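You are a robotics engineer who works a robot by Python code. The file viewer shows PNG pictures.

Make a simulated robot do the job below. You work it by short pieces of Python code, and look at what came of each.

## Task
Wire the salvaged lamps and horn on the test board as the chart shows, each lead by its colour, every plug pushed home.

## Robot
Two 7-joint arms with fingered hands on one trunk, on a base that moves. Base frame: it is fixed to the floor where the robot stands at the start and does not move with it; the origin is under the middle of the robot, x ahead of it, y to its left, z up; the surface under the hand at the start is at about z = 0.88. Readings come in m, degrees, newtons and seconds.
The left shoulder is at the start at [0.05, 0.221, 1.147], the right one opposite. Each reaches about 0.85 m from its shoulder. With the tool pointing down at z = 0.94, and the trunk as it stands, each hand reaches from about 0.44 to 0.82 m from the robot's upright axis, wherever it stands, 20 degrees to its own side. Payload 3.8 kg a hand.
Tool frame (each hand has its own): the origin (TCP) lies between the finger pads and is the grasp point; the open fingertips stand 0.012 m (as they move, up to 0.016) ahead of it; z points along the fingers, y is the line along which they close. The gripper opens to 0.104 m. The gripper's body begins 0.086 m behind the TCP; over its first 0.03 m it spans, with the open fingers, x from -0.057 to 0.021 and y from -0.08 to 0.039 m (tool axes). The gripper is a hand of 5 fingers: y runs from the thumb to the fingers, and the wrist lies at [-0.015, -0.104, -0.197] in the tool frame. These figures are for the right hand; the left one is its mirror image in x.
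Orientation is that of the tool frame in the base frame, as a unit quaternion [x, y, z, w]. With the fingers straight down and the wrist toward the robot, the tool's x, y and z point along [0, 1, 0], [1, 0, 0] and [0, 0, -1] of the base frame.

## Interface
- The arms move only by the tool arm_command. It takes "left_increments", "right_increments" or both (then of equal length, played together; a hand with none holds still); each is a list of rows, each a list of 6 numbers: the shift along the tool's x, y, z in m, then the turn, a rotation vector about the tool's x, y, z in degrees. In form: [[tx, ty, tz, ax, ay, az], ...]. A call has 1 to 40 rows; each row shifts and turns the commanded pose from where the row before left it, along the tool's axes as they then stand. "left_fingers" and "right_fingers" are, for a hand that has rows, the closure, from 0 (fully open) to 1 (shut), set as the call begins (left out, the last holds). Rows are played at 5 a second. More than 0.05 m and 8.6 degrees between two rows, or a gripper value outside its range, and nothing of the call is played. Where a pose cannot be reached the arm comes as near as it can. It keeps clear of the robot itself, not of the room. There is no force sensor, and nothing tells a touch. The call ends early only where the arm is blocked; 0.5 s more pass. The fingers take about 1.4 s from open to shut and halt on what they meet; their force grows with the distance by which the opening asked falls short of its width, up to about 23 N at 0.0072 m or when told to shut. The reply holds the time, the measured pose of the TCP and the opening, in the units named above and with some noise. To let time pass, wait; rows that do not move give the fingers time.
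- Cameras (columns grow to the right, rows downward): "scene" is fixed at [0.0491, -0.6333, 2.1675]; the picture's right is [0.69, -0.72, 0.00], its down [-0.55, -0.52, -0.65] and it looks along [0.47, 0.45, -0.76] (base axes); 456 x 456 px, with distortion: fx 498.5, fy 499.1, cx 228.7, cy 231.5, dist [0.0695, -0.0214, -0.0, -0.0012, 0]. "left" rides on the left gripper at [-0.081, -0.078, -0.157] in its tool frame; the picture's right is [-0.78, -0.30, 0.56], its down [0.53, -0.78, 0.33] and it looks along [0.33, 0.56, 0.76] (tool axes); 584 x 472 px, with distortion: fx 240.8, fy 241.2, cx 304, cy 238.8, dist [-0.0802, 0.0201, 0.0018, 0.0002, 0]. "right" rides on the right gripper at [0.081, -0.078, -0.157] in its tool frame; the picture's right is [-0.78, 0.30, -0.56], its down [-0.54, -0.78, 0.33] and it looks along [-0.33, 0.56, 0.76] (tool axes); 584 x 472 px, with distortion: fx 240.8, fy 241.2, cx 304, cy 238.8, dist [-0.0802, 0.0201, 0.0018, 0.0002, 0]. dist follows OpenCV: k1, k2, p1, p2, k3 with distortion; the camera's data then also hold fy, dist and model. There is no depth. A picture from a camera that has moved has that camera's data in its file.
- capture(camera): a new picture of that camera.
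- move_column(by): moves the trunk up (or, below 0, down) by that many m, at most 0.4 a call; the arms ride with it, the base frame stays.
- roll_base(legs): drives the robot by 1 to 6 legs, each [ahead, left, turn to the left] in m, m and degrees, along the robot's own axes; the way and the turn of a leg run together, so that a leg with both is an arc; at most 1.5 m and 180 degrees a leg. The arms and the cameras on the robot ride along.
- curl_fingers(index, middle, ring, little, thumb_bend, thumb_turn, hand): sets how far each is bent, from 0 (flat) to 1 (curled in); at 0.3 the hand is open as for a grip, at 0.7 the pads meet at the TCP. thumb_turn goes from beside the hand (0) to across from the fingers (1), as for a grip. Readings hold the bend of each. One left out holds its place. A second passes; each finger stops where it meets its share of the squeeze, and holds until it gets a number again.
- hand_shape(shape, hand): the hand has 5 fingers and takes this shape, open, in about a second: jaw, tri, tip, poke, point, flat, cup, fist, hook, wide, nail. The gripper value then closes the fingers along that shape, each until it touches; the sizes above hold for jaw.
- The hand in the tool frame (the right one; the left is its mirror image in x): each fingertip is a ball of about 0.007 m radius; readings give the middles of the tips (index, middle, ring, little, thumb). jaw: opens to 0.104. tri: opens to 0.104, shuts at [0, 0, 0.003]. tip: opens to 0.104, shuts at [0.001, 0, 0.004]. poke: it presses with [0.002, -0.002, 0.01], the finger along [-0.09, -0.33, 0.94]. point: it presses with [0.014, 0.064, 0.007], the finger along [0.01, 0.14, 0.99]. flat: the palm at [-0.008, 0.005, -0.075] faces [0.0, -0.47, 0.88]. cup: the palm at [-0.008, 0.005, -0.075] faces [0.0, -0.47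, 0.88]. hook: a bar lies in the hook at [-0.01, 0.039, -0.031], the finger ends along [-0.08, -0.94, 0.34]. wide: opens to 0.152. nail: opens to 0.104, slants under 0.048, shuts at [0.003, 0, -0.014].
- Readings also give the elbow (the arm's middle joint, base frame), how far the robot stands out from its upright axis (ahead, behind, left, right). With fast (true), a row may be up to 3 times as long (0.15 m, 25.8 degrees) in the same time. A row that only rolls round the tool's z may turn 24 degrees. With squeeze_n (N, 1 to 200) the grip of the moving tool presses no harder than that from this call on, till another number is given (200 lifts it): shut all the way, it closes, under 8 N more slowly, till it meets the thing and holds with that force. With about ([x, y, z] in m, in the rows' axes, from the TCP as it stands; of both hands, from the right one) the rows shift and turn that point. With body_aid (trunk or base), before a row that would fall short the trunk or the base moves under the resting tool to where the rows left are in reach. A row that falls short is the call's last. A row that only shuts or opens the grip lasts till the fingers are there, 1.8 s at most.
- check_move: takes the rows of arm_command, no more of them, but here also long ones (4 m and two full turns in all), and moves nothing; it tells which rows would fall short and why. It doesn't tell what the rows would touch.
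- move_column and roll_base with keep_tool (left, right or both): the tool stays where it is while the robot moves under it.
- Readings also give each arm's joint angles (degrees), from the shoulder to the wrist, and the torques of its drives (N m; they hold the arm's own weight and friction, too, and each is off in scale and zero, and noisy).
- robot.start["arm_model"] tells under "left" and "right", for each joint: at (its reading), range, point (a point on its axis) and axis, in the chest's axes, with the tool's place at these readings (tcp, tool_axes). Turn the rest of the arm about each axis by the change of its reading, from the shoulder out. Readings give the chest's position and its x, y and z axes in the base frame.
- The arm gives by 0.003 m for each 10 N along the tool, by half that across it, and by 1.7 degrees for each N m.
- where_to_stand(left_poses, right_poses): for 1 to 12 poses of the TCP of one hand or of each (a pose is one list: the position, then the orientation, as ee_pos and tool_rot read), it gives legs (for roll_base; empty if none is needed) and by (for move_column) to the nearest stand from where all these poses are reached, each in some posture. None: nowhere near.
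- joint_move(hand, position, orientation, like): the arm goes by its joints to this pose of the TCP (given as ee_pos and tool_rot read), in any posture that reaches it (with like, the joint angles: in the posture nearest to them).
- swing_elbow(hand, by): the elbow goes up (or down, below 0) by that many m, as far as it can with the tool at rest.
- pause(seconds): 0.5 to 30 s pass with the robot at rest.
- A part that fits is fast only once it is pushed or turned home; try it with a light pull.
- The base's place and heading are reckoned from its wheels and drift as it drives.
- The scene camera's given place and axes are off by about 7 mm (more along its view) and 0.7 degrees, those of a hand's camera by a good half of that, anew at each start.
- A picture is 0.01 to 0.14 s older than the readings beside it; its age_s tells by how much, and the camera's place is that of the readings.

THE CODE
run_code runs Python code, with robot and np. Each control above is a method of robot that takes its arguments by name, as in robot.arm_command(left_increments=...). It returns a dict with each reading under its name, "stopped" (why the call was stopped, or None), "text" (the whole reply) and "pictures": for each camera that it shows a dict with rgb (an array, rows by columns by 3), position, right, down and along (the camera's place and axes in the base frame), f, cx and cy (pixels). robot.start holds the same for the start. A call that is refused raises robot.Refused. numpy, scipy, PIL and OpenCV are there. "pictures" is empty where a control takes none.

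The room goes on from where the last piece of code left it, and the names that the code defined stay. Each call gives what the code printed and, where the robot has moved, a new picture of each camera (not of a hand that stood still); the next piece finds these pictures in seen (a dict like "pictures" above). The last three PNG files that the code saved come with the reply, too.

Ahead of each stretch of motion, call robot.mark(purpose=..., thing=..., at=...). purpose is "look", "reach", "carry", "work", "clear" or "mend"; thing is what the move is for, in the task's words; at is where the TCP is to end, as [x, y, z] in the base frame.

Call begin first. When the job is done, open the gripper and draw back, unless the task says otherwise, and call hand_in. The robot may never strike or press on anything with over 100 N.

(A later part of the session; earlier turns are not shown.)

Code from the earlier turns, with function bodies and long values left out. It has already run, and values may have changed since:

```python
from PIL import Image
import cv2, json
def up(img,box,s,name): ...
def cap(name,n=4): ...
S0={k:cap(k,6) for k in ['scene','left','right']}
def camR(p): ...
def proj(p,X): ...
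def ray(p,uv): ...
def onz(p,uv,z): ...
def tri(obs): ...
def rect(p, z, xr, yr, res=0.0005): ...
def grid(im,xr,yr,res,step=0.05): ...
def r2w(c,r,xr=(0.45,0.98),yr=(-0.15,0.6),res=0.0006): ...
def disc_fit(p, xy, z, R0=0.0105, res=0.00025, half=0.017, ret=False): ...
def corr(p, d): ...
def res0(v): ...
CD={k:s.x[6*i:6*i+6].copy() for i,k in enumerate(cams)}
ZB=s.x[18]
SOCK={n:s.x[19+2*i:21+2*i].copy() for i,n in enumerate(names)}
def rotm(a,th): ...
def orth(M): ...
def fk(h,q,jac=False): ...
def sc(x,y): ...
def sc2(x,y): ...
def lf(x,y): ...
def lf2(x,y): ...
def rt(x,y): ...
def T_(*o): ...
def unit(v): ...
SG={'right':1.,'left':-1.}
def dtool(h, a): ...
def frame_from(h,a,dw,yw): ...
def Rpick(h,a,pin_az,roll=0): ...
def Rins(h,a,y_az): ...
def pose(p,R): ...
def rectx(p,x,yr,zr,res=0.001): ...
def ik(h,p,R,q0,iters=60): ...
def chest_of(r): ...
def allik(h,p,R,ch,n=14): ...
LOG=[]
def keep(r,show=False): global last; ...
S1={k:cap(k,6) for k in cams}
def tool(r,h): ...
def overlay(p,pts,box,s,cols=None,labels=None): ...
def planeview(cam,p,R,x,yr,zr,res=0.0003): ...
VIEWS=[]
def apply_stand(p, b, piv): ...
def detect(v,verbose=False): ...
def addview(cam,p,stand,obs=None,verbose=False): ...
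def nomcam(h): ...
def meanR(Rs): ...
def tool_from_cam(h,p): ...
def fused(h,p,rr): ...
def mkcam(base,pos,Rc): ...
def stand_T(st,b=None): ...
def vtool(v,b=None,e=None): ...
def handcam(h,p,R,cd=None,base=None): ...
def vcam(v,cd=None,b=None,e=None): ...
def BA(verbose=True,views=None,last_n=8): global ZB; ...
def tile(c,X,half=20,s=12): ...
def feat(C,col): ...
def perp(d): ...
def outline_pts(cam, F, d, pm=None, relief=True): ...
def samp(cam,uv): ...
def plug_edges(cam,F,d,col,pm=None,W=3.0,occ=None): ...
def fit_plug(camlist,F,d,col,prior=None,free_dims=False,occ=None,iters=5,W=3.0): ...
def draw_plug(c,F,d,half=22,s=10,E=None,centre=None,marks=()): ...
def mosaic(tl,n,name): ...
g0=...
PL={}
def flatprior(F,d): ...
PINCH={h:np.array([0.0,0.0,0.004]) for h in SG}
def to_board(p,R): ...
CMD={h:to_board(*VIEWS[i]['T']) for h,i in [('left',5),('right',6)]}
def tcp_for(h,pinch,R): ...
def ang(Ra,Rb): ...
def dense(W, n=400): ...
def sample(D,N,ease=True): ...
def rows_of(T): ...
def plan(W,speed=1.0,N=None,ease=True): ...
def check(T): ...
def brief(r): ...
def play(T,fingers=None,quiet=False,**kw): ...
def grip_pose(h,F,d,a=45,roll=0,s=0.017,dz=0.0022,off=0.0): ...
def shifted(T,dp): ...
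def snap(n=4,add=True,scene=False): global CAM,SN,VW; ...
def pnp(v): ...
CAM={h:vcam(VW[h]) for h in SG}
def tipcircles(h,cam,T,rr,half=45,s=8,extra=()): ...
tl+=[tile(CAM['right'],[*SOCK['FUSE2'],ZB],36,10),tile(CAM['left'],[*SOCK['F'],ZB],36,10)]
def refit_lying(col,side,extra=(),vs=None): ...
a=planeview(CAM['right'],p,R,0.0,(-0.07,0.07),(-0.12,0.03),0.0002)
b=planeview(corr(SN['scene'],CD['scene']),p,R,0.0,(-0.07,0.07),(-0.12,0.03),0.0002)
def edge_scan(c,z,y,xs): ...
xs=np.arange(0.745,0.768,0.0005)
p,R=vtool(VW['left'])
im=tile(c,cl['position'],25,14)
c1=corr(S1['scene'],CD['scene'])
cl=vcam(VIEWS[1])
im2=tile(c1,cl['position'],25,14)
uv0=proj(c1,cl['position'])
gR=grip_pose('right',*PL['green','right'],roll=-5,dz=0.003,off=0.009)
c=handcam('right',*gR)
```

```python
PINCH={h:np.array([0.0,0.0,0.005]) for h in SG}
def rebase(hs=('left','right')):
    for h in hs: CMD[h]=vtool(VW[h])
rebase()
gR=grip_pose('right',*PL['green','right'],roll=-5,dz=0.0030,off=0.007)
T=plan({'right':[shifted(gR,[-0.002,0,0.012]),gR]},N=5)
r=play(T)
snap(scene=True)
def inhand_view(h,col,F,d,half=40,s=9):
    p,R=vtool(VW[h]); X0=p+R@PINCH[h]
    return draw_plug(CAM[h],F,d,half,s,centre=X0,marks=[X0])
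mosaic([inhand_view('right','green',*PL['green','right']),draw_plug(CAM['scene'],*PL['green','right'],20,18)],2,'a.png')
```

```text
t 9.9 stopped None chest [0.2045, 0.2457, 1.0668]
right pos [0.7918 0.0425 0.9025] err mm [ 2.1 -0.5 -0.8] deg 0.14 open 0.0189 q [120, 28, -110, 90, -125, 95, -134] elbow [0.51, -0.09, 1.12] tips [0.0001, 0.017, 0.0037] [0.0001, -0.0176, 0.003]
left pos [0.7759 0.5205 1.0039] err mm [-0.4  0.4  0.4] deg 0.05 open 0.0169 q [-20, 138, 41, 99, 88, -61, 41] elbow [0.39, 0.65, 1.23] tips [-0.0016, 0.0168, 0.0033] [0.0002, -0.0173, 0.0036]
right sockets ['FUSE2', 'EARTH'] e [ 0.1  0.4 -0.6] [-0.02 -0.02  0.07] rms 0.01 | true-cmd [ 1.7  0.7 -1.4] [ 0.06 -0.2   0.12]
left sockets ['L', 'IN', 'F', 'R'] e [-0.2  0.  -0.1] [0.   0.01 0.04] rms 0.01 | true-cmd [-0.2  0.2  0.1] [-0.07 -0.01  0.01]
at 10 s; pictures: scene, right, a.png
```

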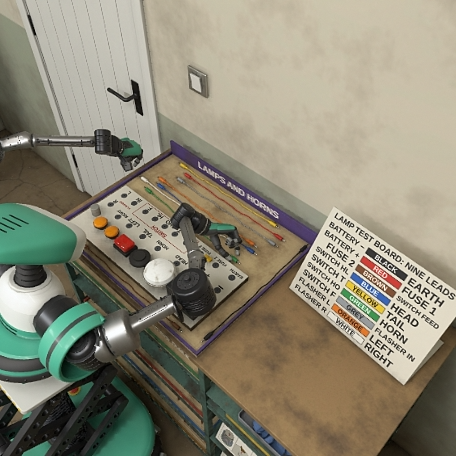

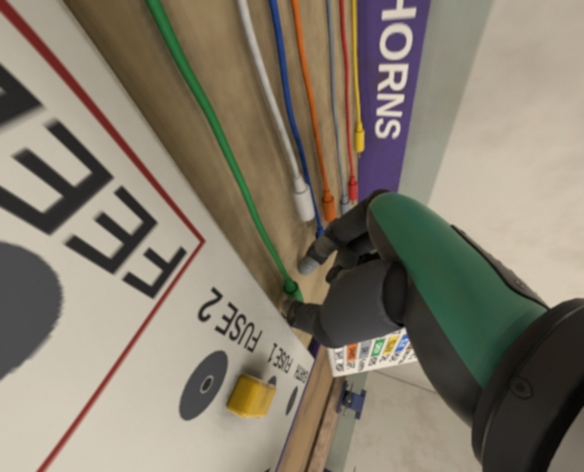

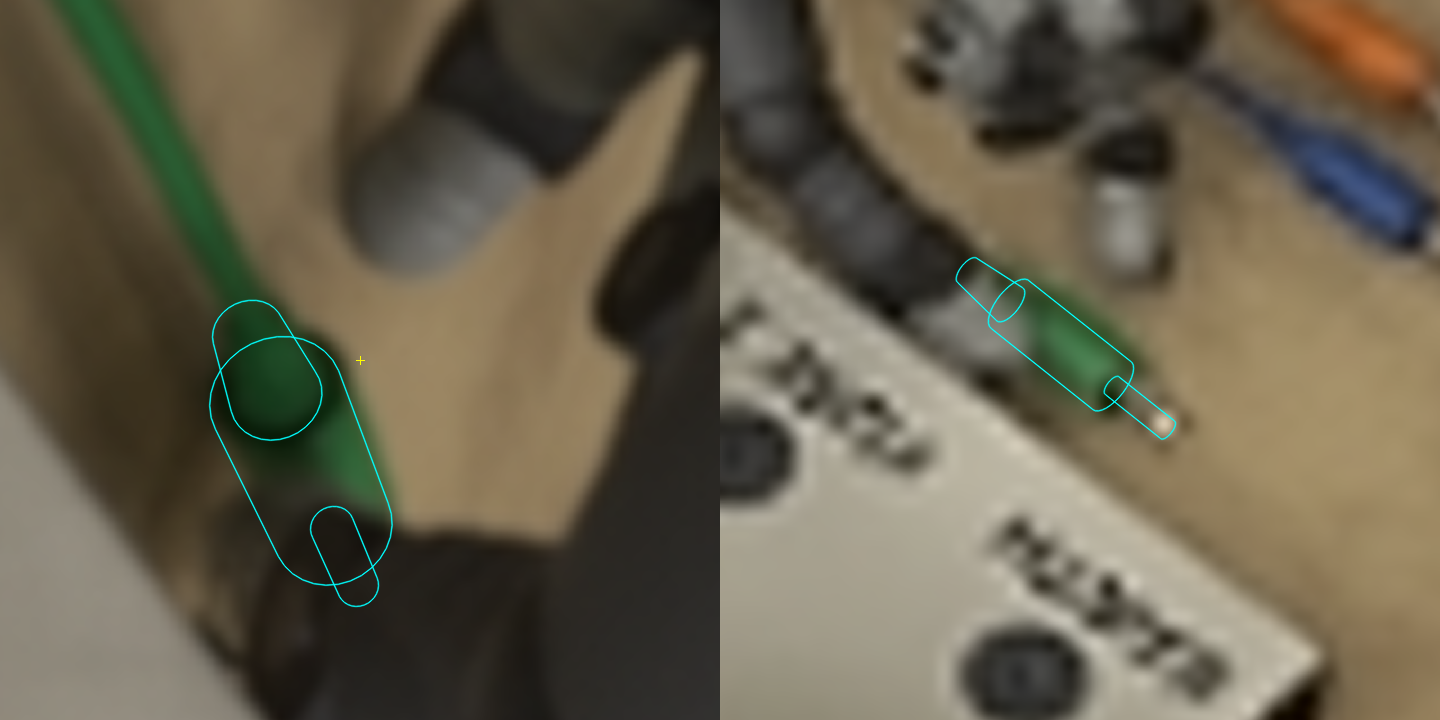

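```python
def grip(h,c,**kw):
    r=keep(robot.arm_command(**{h+'_increments':[[0]*6],h+'_fingers':float(c)},**kw)); brief(r); return r
r=grip('right',1.0)
snap(scene=True,add=False)
F,d=PL['green','right']
mosaic([inhand_view('right','green',F+[0.008,0,0],d),draw_plug(CAM['scene'],F+[0.008,0,0],d,20,18)],2,'a.png')
print(r['right_bend'],r['right_joint torques'])
```

```text
t 11.1 stopped None chest [0.2045, 0.2456, 1.0668]
right pos [0.7929 0.0437 0.9041] err mm [3.2 0.7 0.8] deg 0.29 open 0.0056 q [120, 28, -110, 90, -125, 95, -134] elbow [0.51, -0.09, 1.12] tips [0.0006, 0.0096, 0.0042] [-0.0016, -0.0076, 0.0029]
left pos [0.7763 0.5205 1.0041] err mm [-0.   0.4  0.6] deg 0.05 open 0.0169 q [-21, 138, 41, 99, 88, -61, 41] elbow [0.39, 0.65, 1.23] tips [-0.0016, 0.0168, 0.0033] [0.0002, -0.0173, 0.0036]
right sockets ['FUSE2', 'EARTH'] e [-0.2  0.3 -0.4] [-0.   -0.01  0.11] rms 0.01 | true-cmd [ 1.5  0.2 -0.5] [ 0.08 -0.33  0.13]
left sockets ['L', 'IN', 'F', 'R'] e [-0.2  0.  -0.1] [0.01 0.03 0.03] rms 0.02 | true-cmd [0.1 0.2 0.4] [-0.05  0.01 -0.01]
[0.66, 0.94, 0.96, 0.97, 0.68, 1.0] [13.44, -0.75, 7.0, -1.22, -0.05, 0.01, 0.12]
at 11 s; pictures: scene, right, a.png
```

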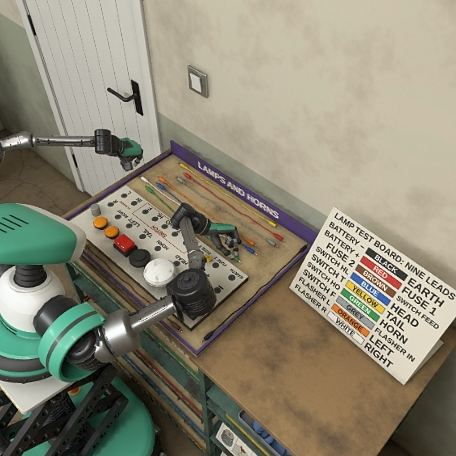

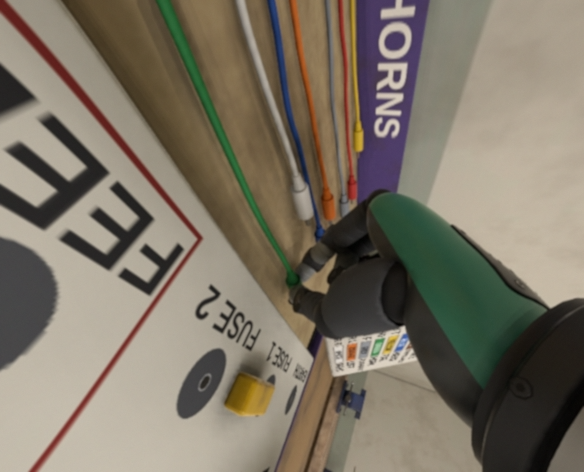

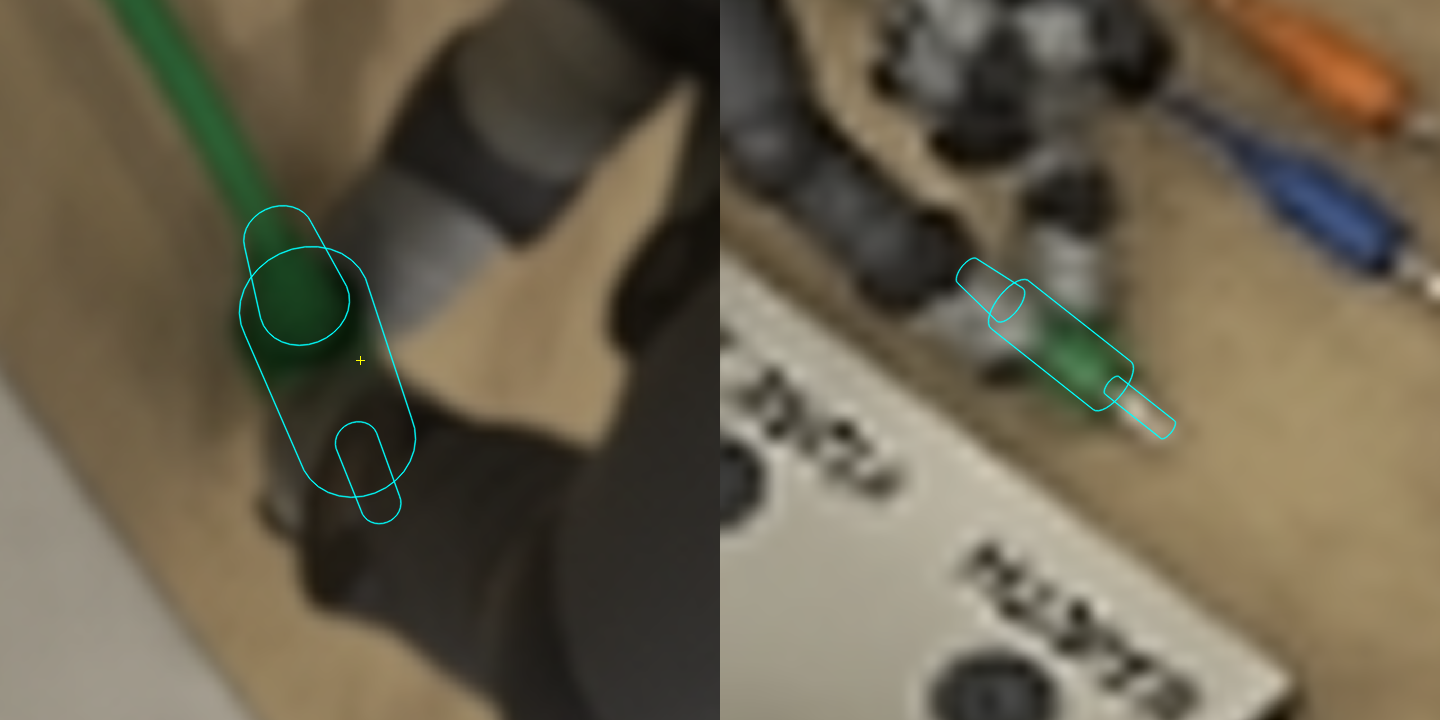

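```python
robot.mark(purpose='carry',thing='green lead',at=[0.785,0.055,0.935])
T=plan({'right':[shifted(CMD['right'],[0,0.002,0.012]),shifted(CMD['right'],[-0.002,0.008,0.032])]},N=4)
r=play(T)
snap(scene=True)
p,R=vtool(VW['right']); d=R@dtool('right',45); F=p+R@PINCH['right']+0.017*d
mosaic([inhand_view('right','green',F,d),draw_plug(CAM['scene'],F,d,20,18)],2,'a.png')
```

```text
t 12.6 stopped None chest [0.2048, 0.2457, 1.0667]
right pos [0.7895 0.0506 0.933 ] err mm [ 1.8 -0.4 -2.3] deg 0.36 open 0.0 q [123, 27, -108, 89, -123, 97, -136] elbow [0.51, -0.08, 1.14] tips [0.0039, -0.0013, 0.0022] [-0.007, 0.0013, 0.0003]
left pos [0.7765 0.5206 1.0039] err mm [0.2 0.5 0.4] deg 0.05 open 0.0171 q [-21, 138, 41, 99, 88, -61, 41] elbow [0.39, 0.65, 1.23] tips [-0.0001, 0.0165, 0.0041] [0.0002, -0.0173, 0.0036]
right sockets ['FUSE2', 'EARTH'] e [0.3 0.9 0.8] [-0.14  0.02  0.02] rms 0.01 | true-cmd [ 2.2  0.3 -1.6] [ 0.08 -0.21  0.08]
left sockets ['L', 'IN', 'F', 'R'] e [-0.1  0.  -0.1] [0.   0.03 0.03] rms 0.02 | true-cmd [0.5 0.4 0.2] [-0.06  0.01 -0.  ]
at 13 s; pictures: scene, right, a.png
```

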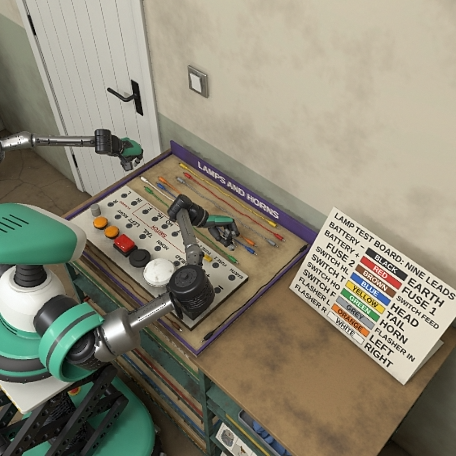

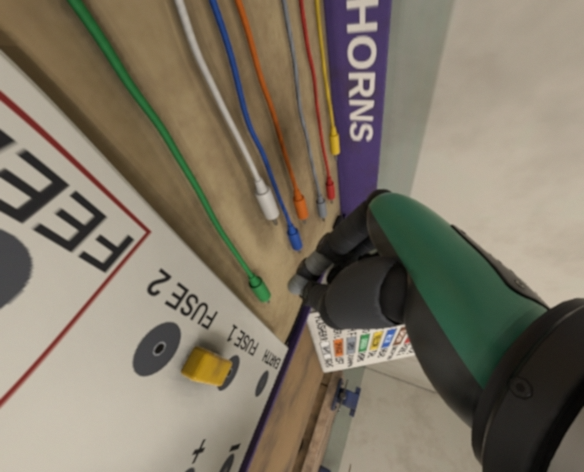

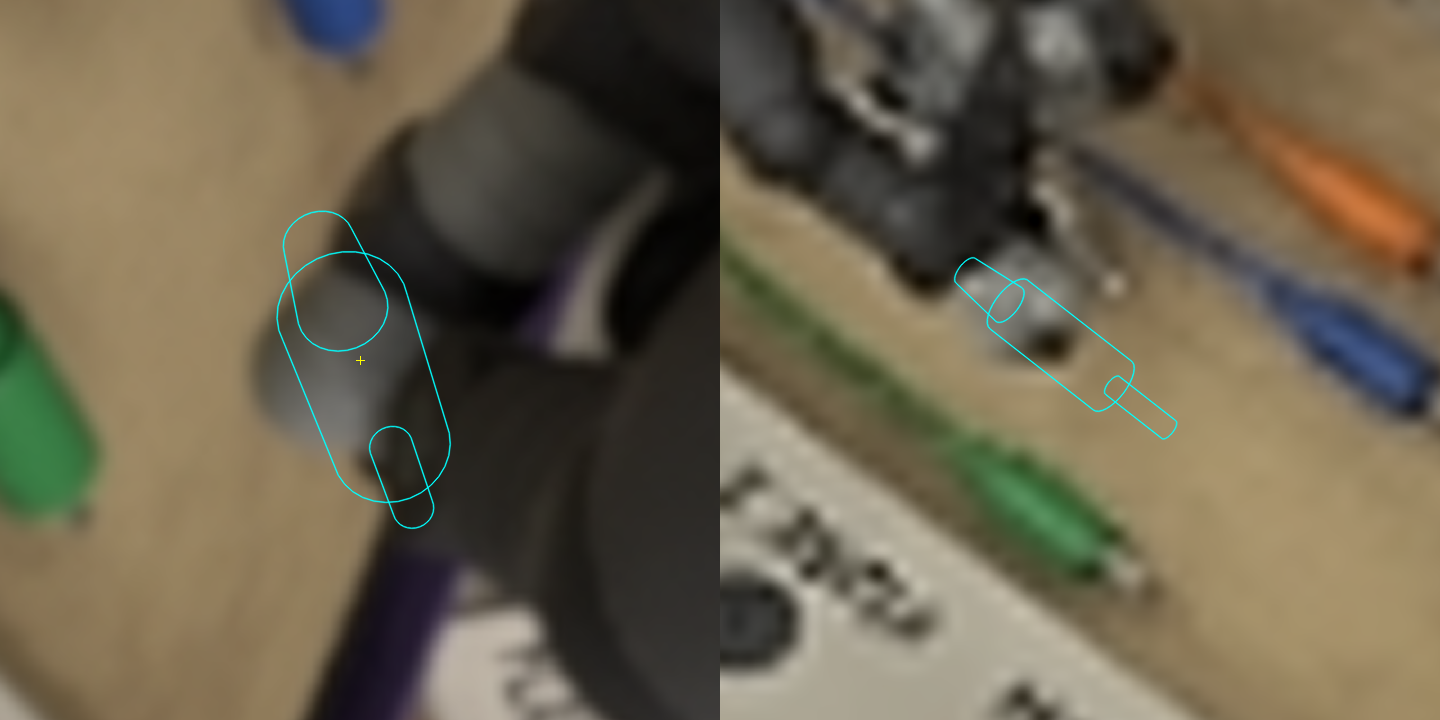

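```python
def measure_lying(col,side,camlist,F=None,d=None,show=True):
    F0,d0=PL[col,side]; F=F0 if F is None else np.array(F,float); d=d0 if d is None else unit(d)
    f=fit_plug(camlist,F,d,col,prior=lambda F,d:np.array([(F[2]-ZP())/0.0001,d[2]/0.005]),iters=7)
    print(col,side,f['F'],'az',round(np.degrees(np.arctan2(f['d'][1],f['d'][0])),1),'moved',((f['F']-F0)*1e3).round(1),f['n'],f['sd'].round(2),round(f['rms'],2))
    PL[col,side]=(f['F'],f['d'])
    return [draw_plug(c,f['F'],f['d'],26,9,E) for c,E in zip(camlist,f['Es'])]
def ZP(): return ZB-0.0150
F,d=PL['green','right']
tl=measure_lying('green','right',[CAM['right'],CAM['scene']],F+[0.005,0,0])
tl+=measure_lying('green','left',[CAM['left'],CAM['scene']])
mosaic(tl,2,'a.png')
for r_ in LOG[-3:]: print(r_['right_bend'],r_['right_joint torques'],r_['right_opening'])
```

```text
green right [0.7783 0.0257 0.8966] az -91.8 moved [-3.4  3.   0.6] [40, 40] [0.12 0.36 0.1  0.48 0.27] 0.15
green left [0.8014 0.4923 0.8966] az 87.5 moved [1.6 1.9 0.6] [40, 40] [0.15 0.22 0.1  0.53 0.28] 0.15
[0.62, 0.93, 0.95, 0.96, 0.64, 1.0] [13.87, -1.24, 7.26, -1.93, -0.66, -0.04, 0.16] 0.0189
[0.66, 0.94, 0.96, 0.97, 0.68, 1.0] [13.44, -0.75, 7.0, -1.22, -0.05, 0.01, 0.12] 0.0056
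[0.72, 0.94, 0.96, 0.97, 0.7, 1.0] [14.97, -1.15, 7.83, -2.19, -0.8, 0.14, 0.07] 0.0
at 13 s; pictures: a.png
```

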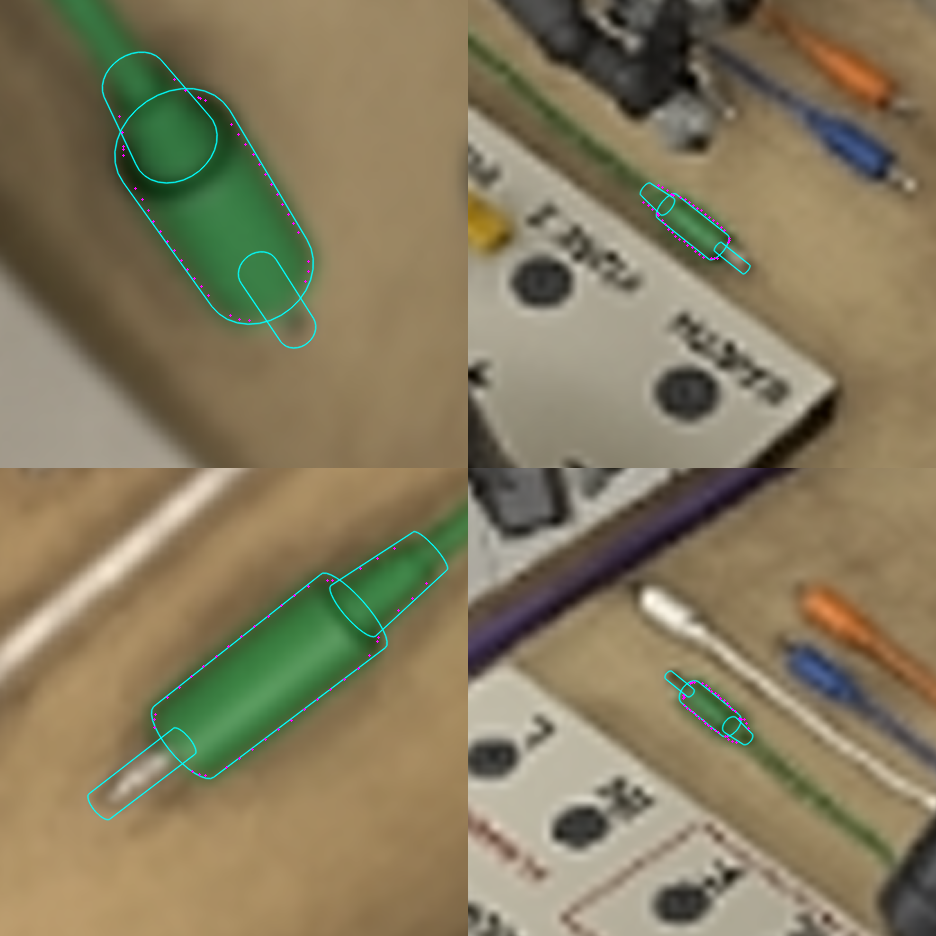

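```python
rebase()
gR=grip_pose('right',*PL['green','right'],roll=-2,dz=-0.0015,off=0.0115,s=0.016)
print(gR[0])
robot.mark(purpose='mend',thing='green lead',at=gR[0].tolist())
T=plan({'right':[shifted(gR,[-0.006,0,0.022]),shifted(gR,[-0.006,0,0.0105]),gR]},N=6)
r=play(T,{'right':0.8})
snap(scene=True,add=False)
print(r['right_bend'],r['right_joint torques'])
F,d=PL['green','right']
mosaic([inhand_view('right','green',F+[0.006,0,0],d),draw_plug(CAM['scene'],F+[0.006,0,0],d,20,18)],2,'a.png')
```

```text
[0.7905 0.0449 0.8988]
t 14.3 stopped None chest [0.205, 0.246, 1.0669]
right pos [0.7904 0.0455 0.9033] err mm [-0.1  0.6  4.5] deg 0.67 open 0.0233 q [121, 28, -110, 92, -127, 95, -132] elbow [0.51, -0.09, 1.12] tips [-0.0004, 0.017, 0.0046] [-0.003, -0.0185, 0.0023]
left pos [0.7756 0.5209 1.0033] err mm [-1.2  0.4 -0.4] deg 0.14 open 0.0171 q [-21, 138, 41, 99, 88, -61, 41] elbow [0.39, 0.65, 1.23] tips [-0.0001, 0.0165, 0.0041] [0.0002, -0.0173, 0.0036]
right sockets ['FUSE2', 'EARTH'] e [-0.5  0.4  0.2] [-0.07  0.    0.08] rms 0.01 | true-cmd [-0.9  1.2  4.9] [0.3  0.54 0.06]
left sockets ['L', 'IN', 'F', 'R'] e [ 0.1 -0.5  0.9] [-0.03  0.07  0.02] rms 0.02 | true-cmd [-0.9  0.4  0.3] [ 0.06 -0.07  0.02]
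[0.62, 0.93, 0.95, 0.96, 0.61, 1.0] [10.66, -0.36, 5.32, -1.18, 0.41, -0.23, 0.26]
at 14 s; pictures: scene, right, a.png
```

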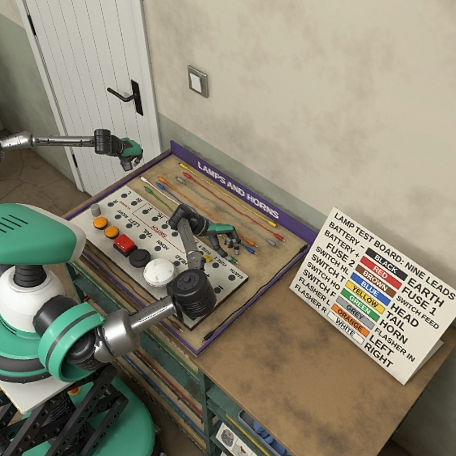

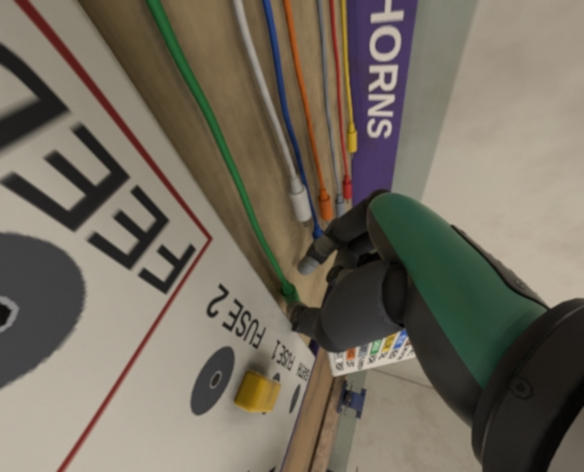

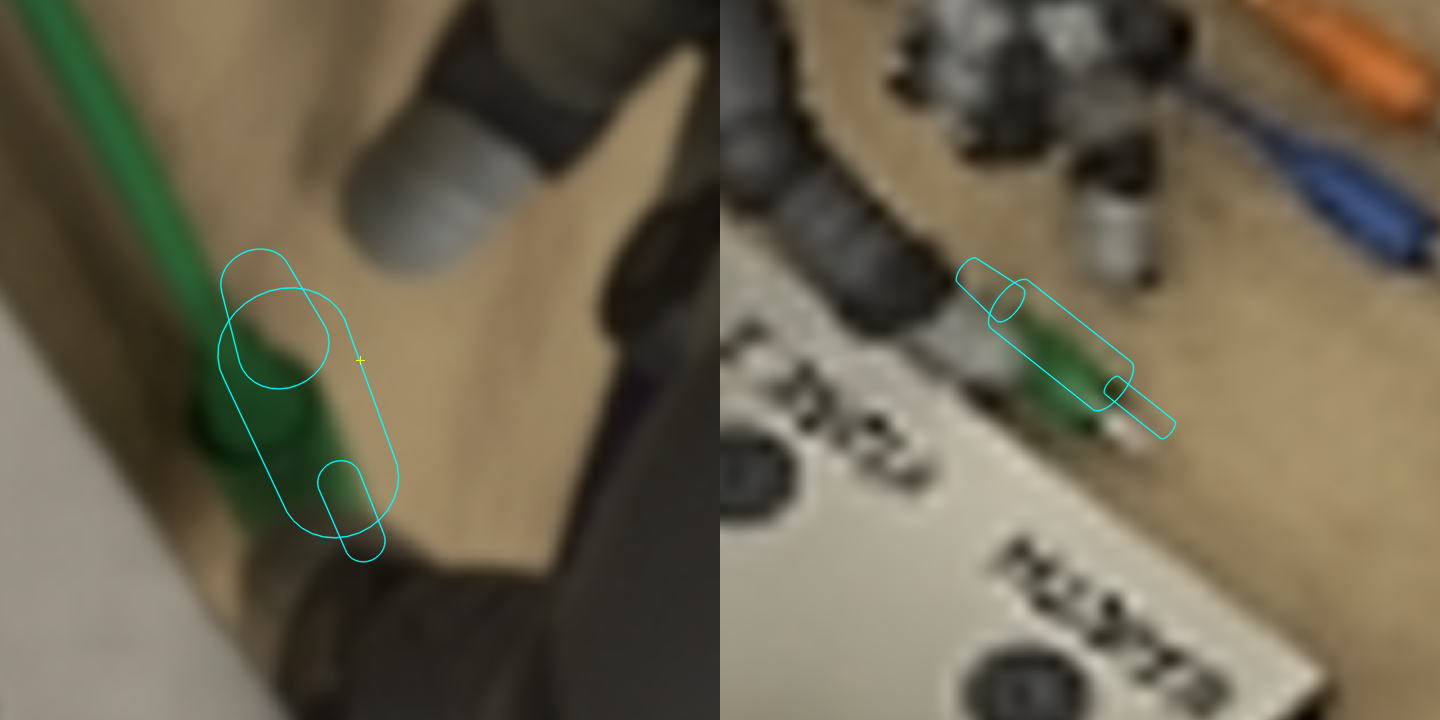

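```python
robot.mark(purpose='mend',thing='green lead',at=[0.806,0.045,0.902])
T=plan({'right':[shifted(CMD['right'],[0,0,0.003])]},N=1)
r=play(T,squeeze_n=4)
r=keep(robot.curl_fingers(index=0.74,hand='right')); brief(r); print(r['right_bend'])
T=plan({'right':[shifted(CMD['right'],[0.016,0,0.0])]},N=4)
r=play(T)
snap(scene=True,add=False)
F,d=PL['green','right']
mosaic([inhand_view('right','green',F+[0.015,0,0],d),draw_plug(CAM['scene'],F+[0.015,0,0],d,20,18)],2,'a.png')
```

```text
t 14.9 stopped None chest [0.2051, 0.2455, 1.0668]
right pos [0.7901 0.0435 0.9057] err mm [-0.4 -1.4  3.9] deg 0.69 open 0.0213 q [121, 29, -110, 92, -127, 95, -132] elbow [0.5, -0.09, 1.12] tips [-0.0004, 0.017, 0.0046] [0.0016, -0.0185, 0.0032]
left pos [0.7755 0.5203 1.0031] err mm [-1.3 -0.2 -0.6] deg 0.06 open 0.0171 q [-21, 138, 41, 99, 88, -61, 41] elbow [0.39, 0.65, 1.23] tips [-0.0001, 0.0165, 0.0041] [0.0002, -0.0173, 0.0036]
t 16.3 stopped None chest [0.2053, 0.2457, 1.0668]
right pos [0.7888 0.0441 0.9049] err mm [-1.7 -0.8  3.1] deg 0.56 open 0.0104 q [121, 29, -110, 92, -127, 95, -132] elbow [0.51, -0.09, 1.12] tips [0.004, 0.0086, 0.0013] [0.0016, -0.0168, 0.0028]
left pos [0.7757 0.5206 1.0032] err mm [-1.1  0.1 -0.5] deg 0.14 open 0.0171 q [-21, 138, 41, 99, 88, -61, 41] elbow [0.39, 0.65, 1.23] tips [-0.0001, 0.0165, 0.0041] [0.0002, -0.0173, 0.0036]
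[0.71, 0.93, 0.95, 0.96, 0.63, 1.0]
t 17.6 stopped None chest [0.204, 0.2458, 1.0654]
right pos [0.8056 0.0454 0.9016] err mm [-0.9  0.5 -0.2] deg 0.52 open 0.009 q [120, 27, -110, 87, -127, 93, -133] elbow [0.51, -0.08, 1.12] tips [0.005, 0.0019, -0.001] [0.0018, -0.0216, 0.0034]
left pos [0.7759 0.5205 1.0033] err mm [-0.9  0.  -0.4] deg 0.14 open 0.0171 q [-20, 138, 41, 99, 88, -61, 41] elbow [0.39, 0.65, 1.23] tips [-0.0001, 0.0165, 0.0041] [0.0002, -0.0173, 0.0036]
right sockets ['FUSE2'] e [-0.1  0.1 -0.2] [-0.01 -0.01 -0.  ] rms 0.0 | true-cmd [-1.   0.3  0.1] [0.11 0.48 0.04]
left sockets ['L', 'IN', 'F', 'R'] e [ 0.2 -0.6  1.1] [-0.03  0.07  0.01] rms 0.02 | true-cmd [-0.4 -0.1  0.6] [ 0.07 -0.07  0.01]
at 18 s; pictures: scene, right, a.png
```

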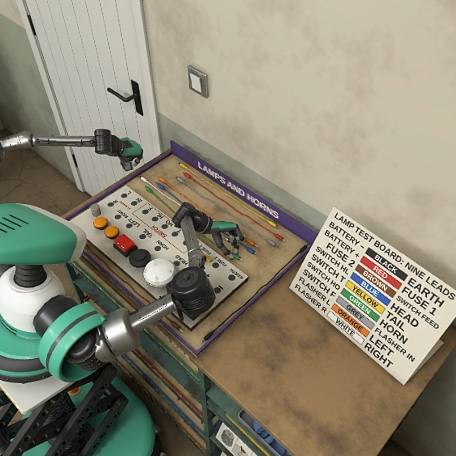

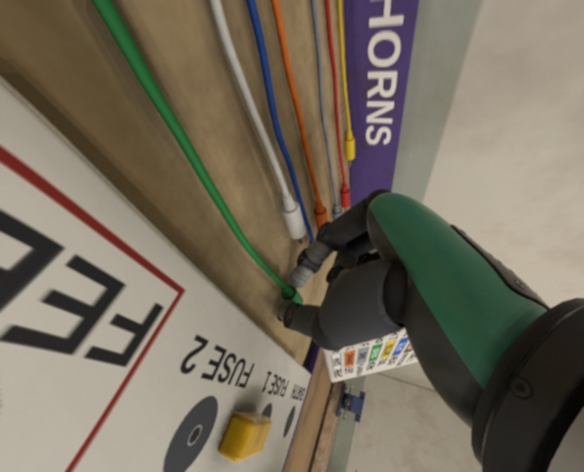

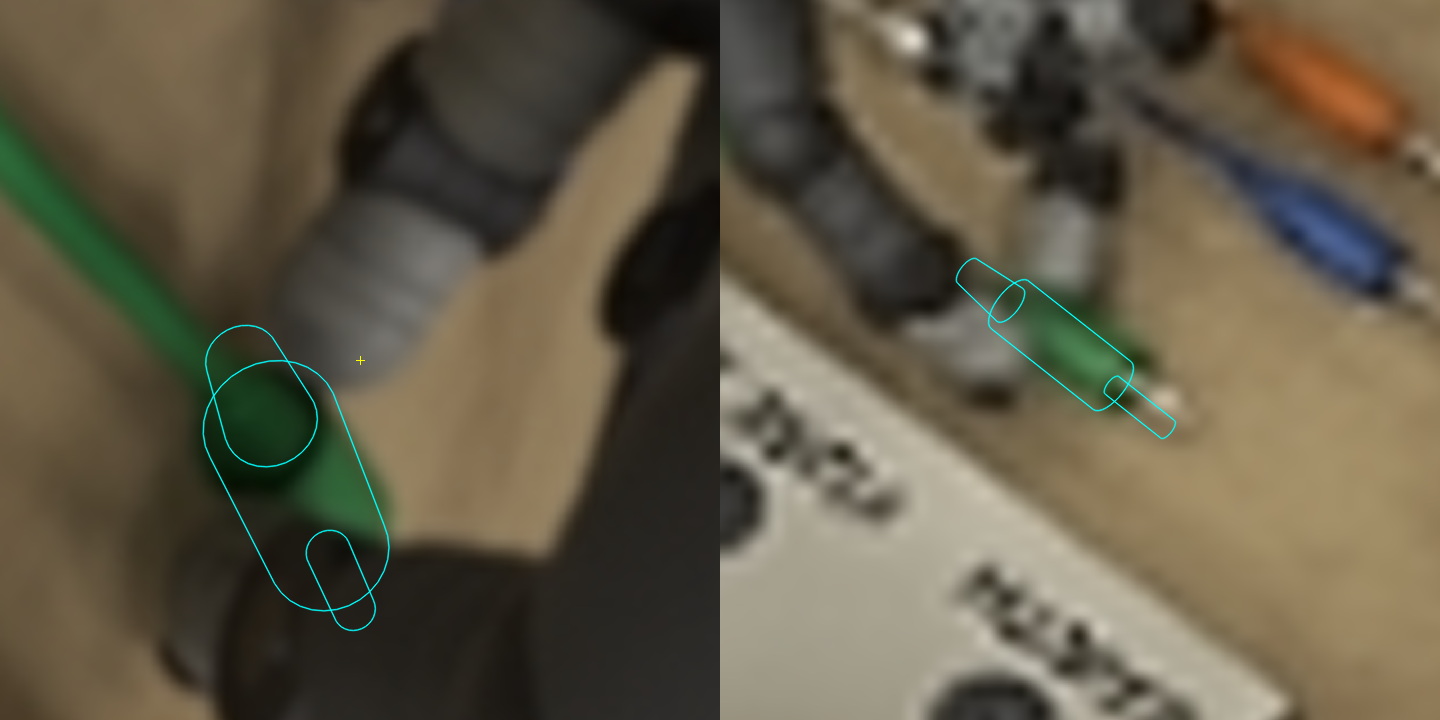

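```python
F,d=PL['green','right']
tl=measure_lying('green','right',[CAM['right'],CAM['scene']],F+[0.018,0,0],[0.15,-1,0])
rebase(['right'])
F,d=PL['green','right']; P=F-d*0.016
d2=unit([0.06,-1,0]); gR=grip_pose('right',P+d2*0.016,d2,roll=2,dz=-0.0015,off=0.003,s=0.016); print(gR[0])
T=plan({'right':[gR]},N=3)
r=play(T,{'right':0.8})
snap(scene=True,add=False); print(r['right_bend'],r['right_joint torques'])
mosaic([inhand_view('right','green',F,d),draw_plug(CAM['scene'],F,d,20,18)],2,'a.png')
```

```text
green right [0.7976 0.0281 0.8964] az -79.8 moved [19.3  2.3 -0.2] [40, 34] [0.22 0.62 0.19 0.6  0.31] 0.56
[0.7974 0.0475 0.8988]
t 18.8 stopped None chest [0.2041, 0.2459, 1.0654]
right pos [0.7978 0.0472 0.9013] err mm [ 0.4 -0.3  2.5] deg 0.45 open 0.0222 q [121, 31, -112, 96, -132, 91, -130] elbow [0.5, -0.1, 1.12] tips [0.0047, 0.0045, -0.0007] [0.0004, -0.0215, 0.0038]
left pos [0.776  0.5206 1.0029] err mm [-0.8  0.1 -0.8] deg 0.06 open 0.0171 q [-21, 138, 41, 99, 88, -61, 41] elbow [0.39, 0.65, 1.23] tips [-0.0001, 0.0165, 0.0041] [0.0002, -0.0173, 0.0036]
right sockets ['FUSE2'] e [ 0.3 -0.1  0.2] [ 0.01  0.01 -0.01] rms 0.0 | true-cmd [ 0.9 -0.2  2.7] [ 0.15 -0.21 -0.29]
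left sockets ['L', 'IN', 'F', 'R'] e [ 0.3 -0.4  1. ] [-0.03  0.05  0.  ] rms 0.01 | true-cmd [-0.3  0.2  0.1] [0.06 0.   0.02]
[0.72, 0.93, 0.95, 0.96, 0.62, 1.0] [12.14, -0.44, 6.61, -1.1, 0.16, 0.18, 0.14]
at 19 s; pictures: scene, right, a.png
```

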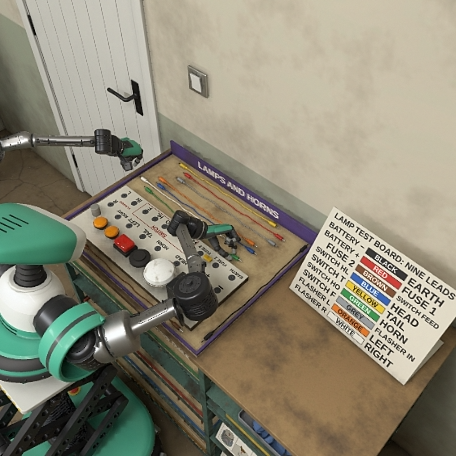

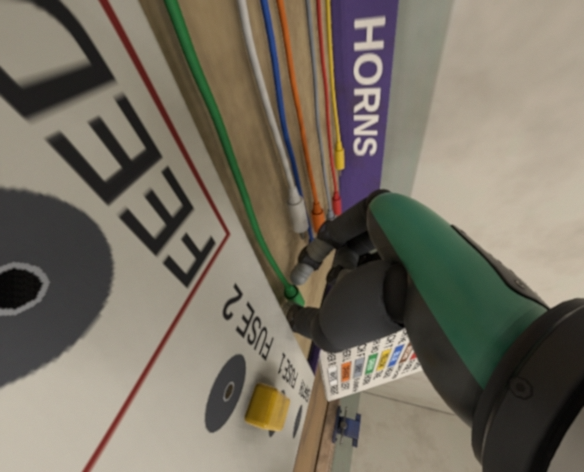

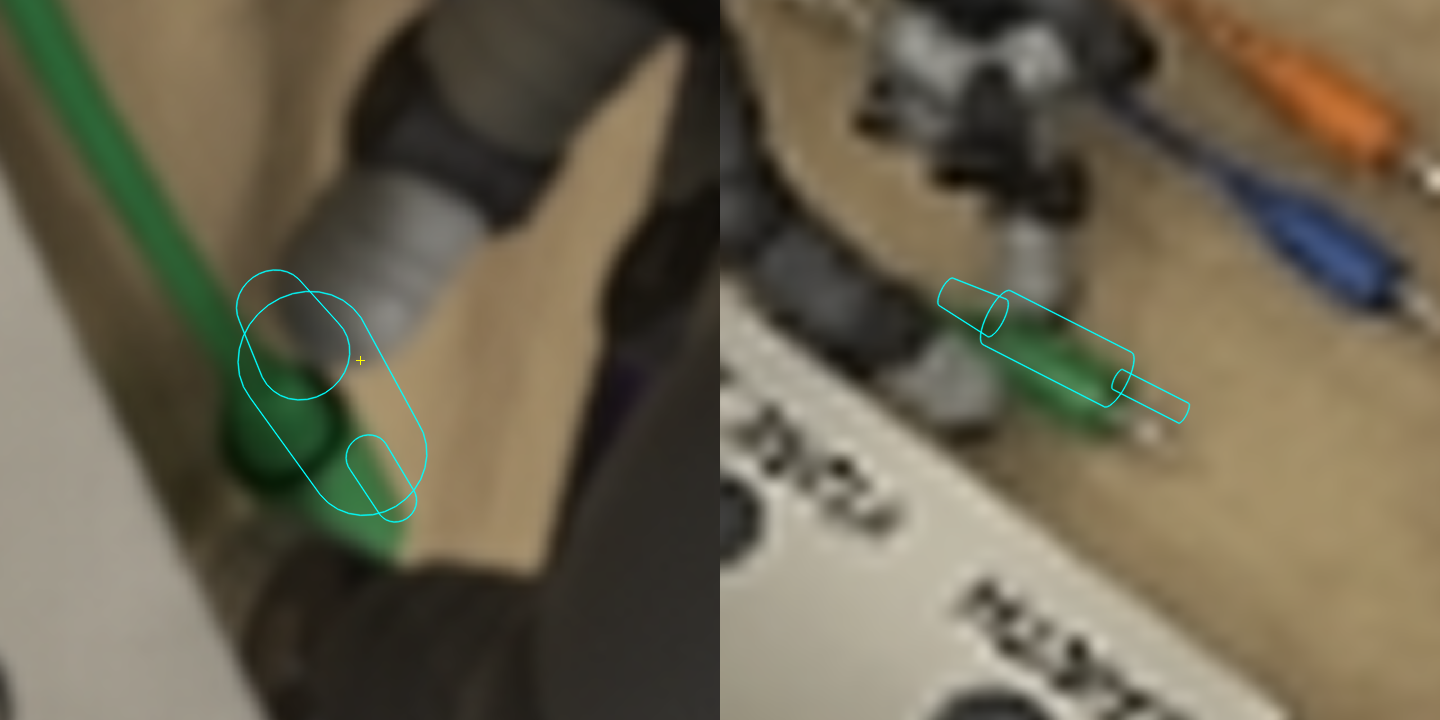

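```python
T=plan({'right':[shifted(CMD['right'],[0,0,0.001])]},N=1)
T['right']=T['right']+[T['right'][-1]]*4
r=play(T,{'right':1.0},squeeze_n=10)
snap(scene=True,add=False); print(r['right_bend'],r['right_joint torques'])
def nominal_plug(h,a=45,s=0.016):
    p,R=vtool(VW[h]); d=R@dtool(h,a); return p+R@PINCH[h]+s*d,d
F,d=nominal_plug('right'); F[2]=ZP()
mosaic([inhand_view('right','green',F,d),draw_plug(CAM['scene'],F,d,20,18)],2,'a.png')
```

```text
t 20.9 stopped None chest [0.2039, 0.2458, 1.0654]
right pos [0.7981 0.0467 0.8999] err mm [ 0.7 -0.8  0.1] deg 0.24 open 0.0077 q [121, 31, -112, 96, -132, 91, -130] elbow [0.5, -0.1, 1.12] tips [0.0007, 0.0106, 0.0043] [-0.0011, -0.0115, 0.0034]
left pos [0.7758 0.5205 1.0032] err mm [-1.   0.  -0.5] deg 0.06 open 0.0171 q [-21, 138, 41, 99, 88, -61, 41] elbow [0.39, 0.65, 1.23] tips [-0.0001, 0.0165, 0.0041] [0.0002, -0.0173, 0.0036]
right sockets ['FUSE2'] e [ 0.1 -0.2  0.5] [0.01 0.01 0.  ] rms 0.0 | true-cmd [-0.3 -1.2  0.9] [ 0.01 -0.07 -0.26]
left sockets ['L', 'IN', 'F', 'R'] e [0.7 0.4 0.6] [0.01 0.02 0.02] rms 0.01 | true-cmd [-0.5 -0.2  0.5] [ 0.05 -0.04  0.  ]
[0.67, 1.0, 1.0, 1.0, 0.67, 1.0] [13.29, -1.1, 7.3, -1.31, -0.37, -0.11, 0.13]
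at 21 s; pictures: scene, right, a.png
```

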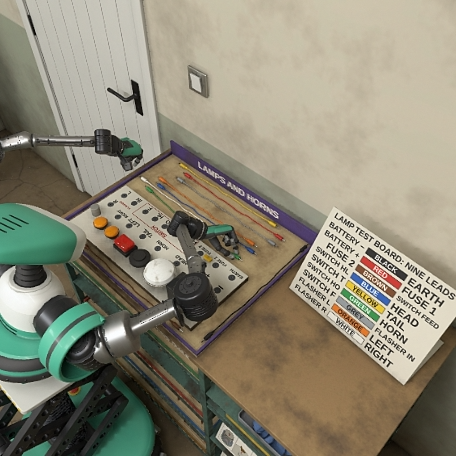

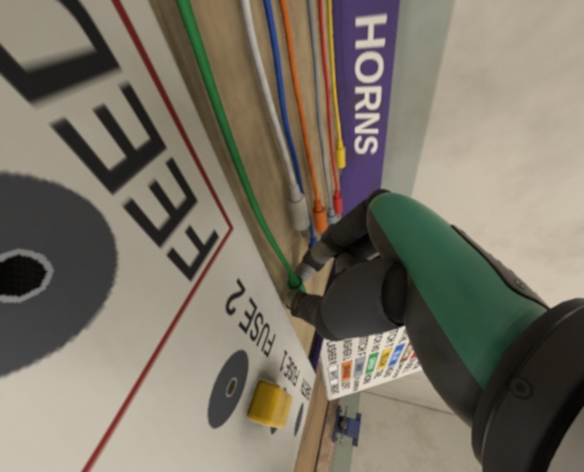

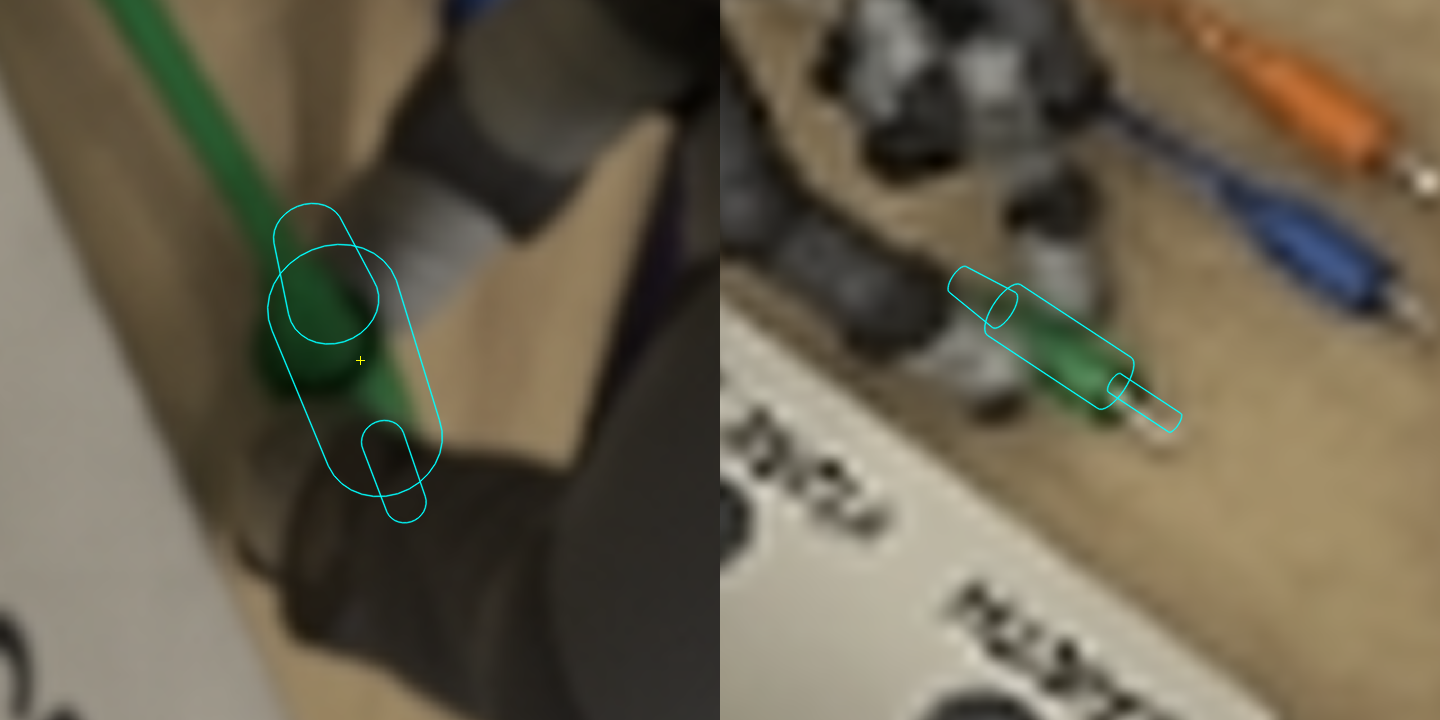

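```python
robot.mark(purpose='carry',thing='green lead',at=[0.796,0.055,0.93])
T=plan({'right':[shifted(CMD['right'],[0,0.001,0.012]),shifted(CMD['right'],[-0.002,0.008,0.032])]},N=4)
r=play(T)
snap(scene=True,add=False)
PINCH={h:np.array([0.0,-0.002,0.005]) for h in SG}
F,d=nominal_plug('right')
mosaic([inhand_view('right','green',F,d),draw_plug(CAM['scene'],F,d,20,18)],2,'a.png')
```

```text
t 22.3 stopped None chest [0.2042, 0.2458, 1.0654]
right pos [0.7936 0.0555 0.9327] err mm [-1.8 -0.   0.9] deg 0.24 open 0.008 q [124, 30, -110, 96, -130, 93, -132] elbow [0.5, -0.1, 1.14] tips [0.0007, 0.0106, 0.0043] [-0.0008, -0.0129, 0.0026]
left pos [0.7761 0.5207 1.0026] err mm [-0.7  0.2 -1.1] deg 0.06 open 0.0171 q [-21, 138, 41, 99, 88, -61, 41] elbow [0.39, 0.65, 1.23] tips [-0.0001, 0.0165, 0.0041] [0.0002, -0.0173, 0.0036]
right sockets ['FUSE2', 'EARTH'] e [ 0.3 -0.1 -0.1] [ 0.01 -0.    0.09] rms 0.01 | true-cmd [-1.2  0.2  1.3] [ 0.1  -0.03 -0.12]
left sockets ['L', 'IN', 'F', 'R'] e [0.8 0.3 0.7] [0.   0.02 0.01] rms 0.02 | true-cmd [-0.1 -0.   0.1] [ 0.04 -0.02  0.  ]
at 22 s; pictures: scene, right, a.png
```

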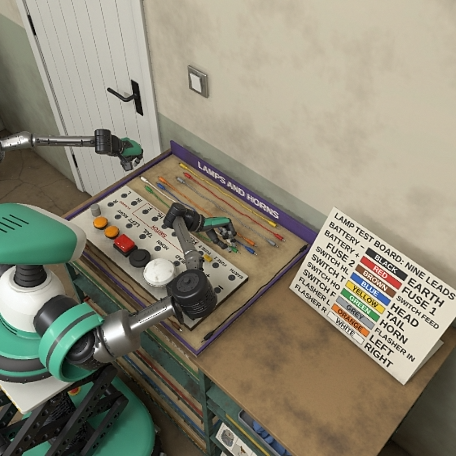

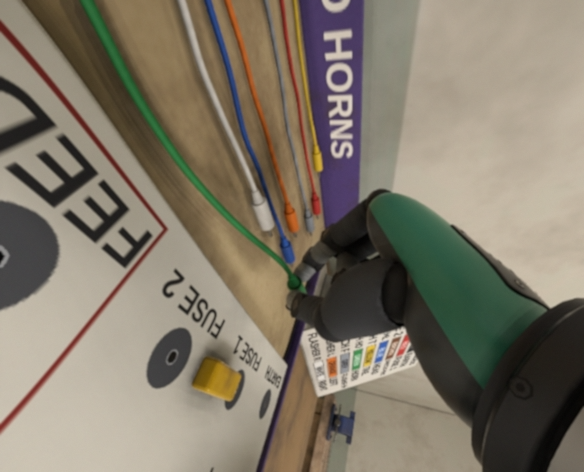

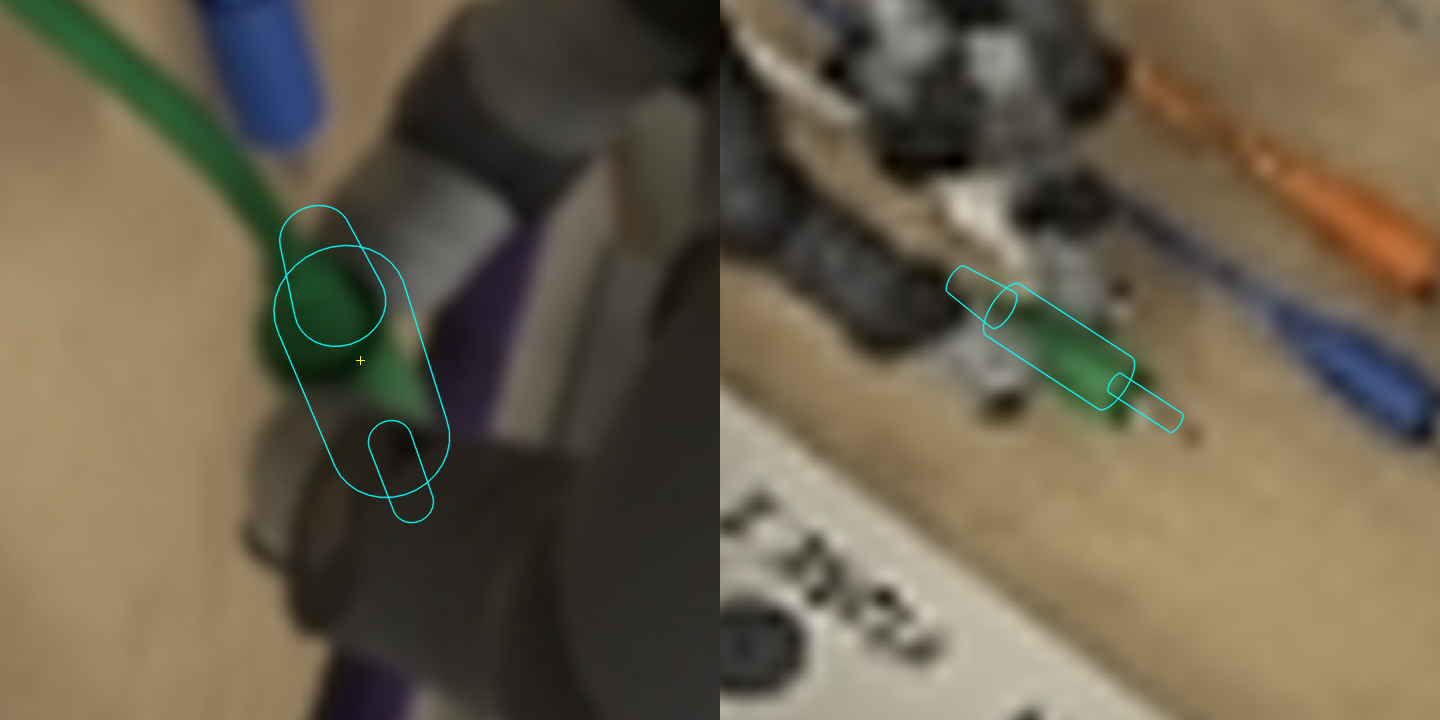

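```python
rebase()
AH={'right':45,'left':42}
gL=grip_pose('left',*PL['green','left'],a=42,roll=0,dz=0.0,s=0.016)
wR=tcp_for('right',[0.735,0.14,0.975],Rins('right',45,5))
T=plan({'right':[wR],'left':[shifted(gL,[0,0,0.028])]})
print(len(T['right'])); r=check(T)
if 'every row is in reach' in r['text']:
    robot.mark(purpose='reach',thing='green lead, second plug',at=gL[0].tolist())
    r=play(T); snap(scene=True)
```

```text
16
every row is in reach
left fingertips at the last pose, as now bent (base frame): [[0.82, 0.472, 0.925], [0.798, 0.441, 0.966], [0.795, 0.445, 0.984], [0.794, 0.45, 0.996], [0.785, 0.473, 0.926]]
right fingertips at the last pose, as now bent (base frame): [[0.748, 0.138, 0.976], [0.739, 0.087, 1.012], [0.738, 0.071, 1.005], [0.737, 0.059, 1.001], [0.726, 0.134, 0.975]]
t 25.7 stopped None chest [0.2047, 0.2452, 1.0663]
right pos [0.7387 0.136  0.9788] err mm [ 1.4 -0.6  0.3] deg 0.43 open 0.0088 q [105, 66, -83, 110, -82, 42, -127] elbow [0.39, -0.23, 1.06] tips [0.0007, 0.0106, 0.0043] [-0.0007, -0.0113, 0.0027]
left pos [0.8037 0.4723 0.9279] err mm [ 1.2 -0.2 -0.2] deg 0.17 open 0.0171 q [-67, 147, 81, 94, 40, -97, 38] elbow [0.5, 0.61, 1.09] tips [-0.0001, 0.0165, 0.0041] [0.0002, -0.0173, 0.0036]
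right sockets ['L', 'HL', 'HO', 'T', 'FEED', 'FUSE2', 'FUSE1', 'R', 'RIGHT', 'LEFT', 'TAIL', 'HORN'] e [-0.1  0.5 -2.4] [-0.    0.08 -0.04] rms 0.07 | true-cmd [ 1.9 -0.6 -1.4] [ 0.06 -0.13 -0.44]
left sockets ['L', 'IN', 'F'] e [ 0.3 -0.5  0.2] [0.06 0.01 0.13] rms 0.01 | true-cmd [ 1.6 -0.5 -0.1] [ 0.04 -0.13  0.03]
at 26 s; pictures: scene, right, left
```

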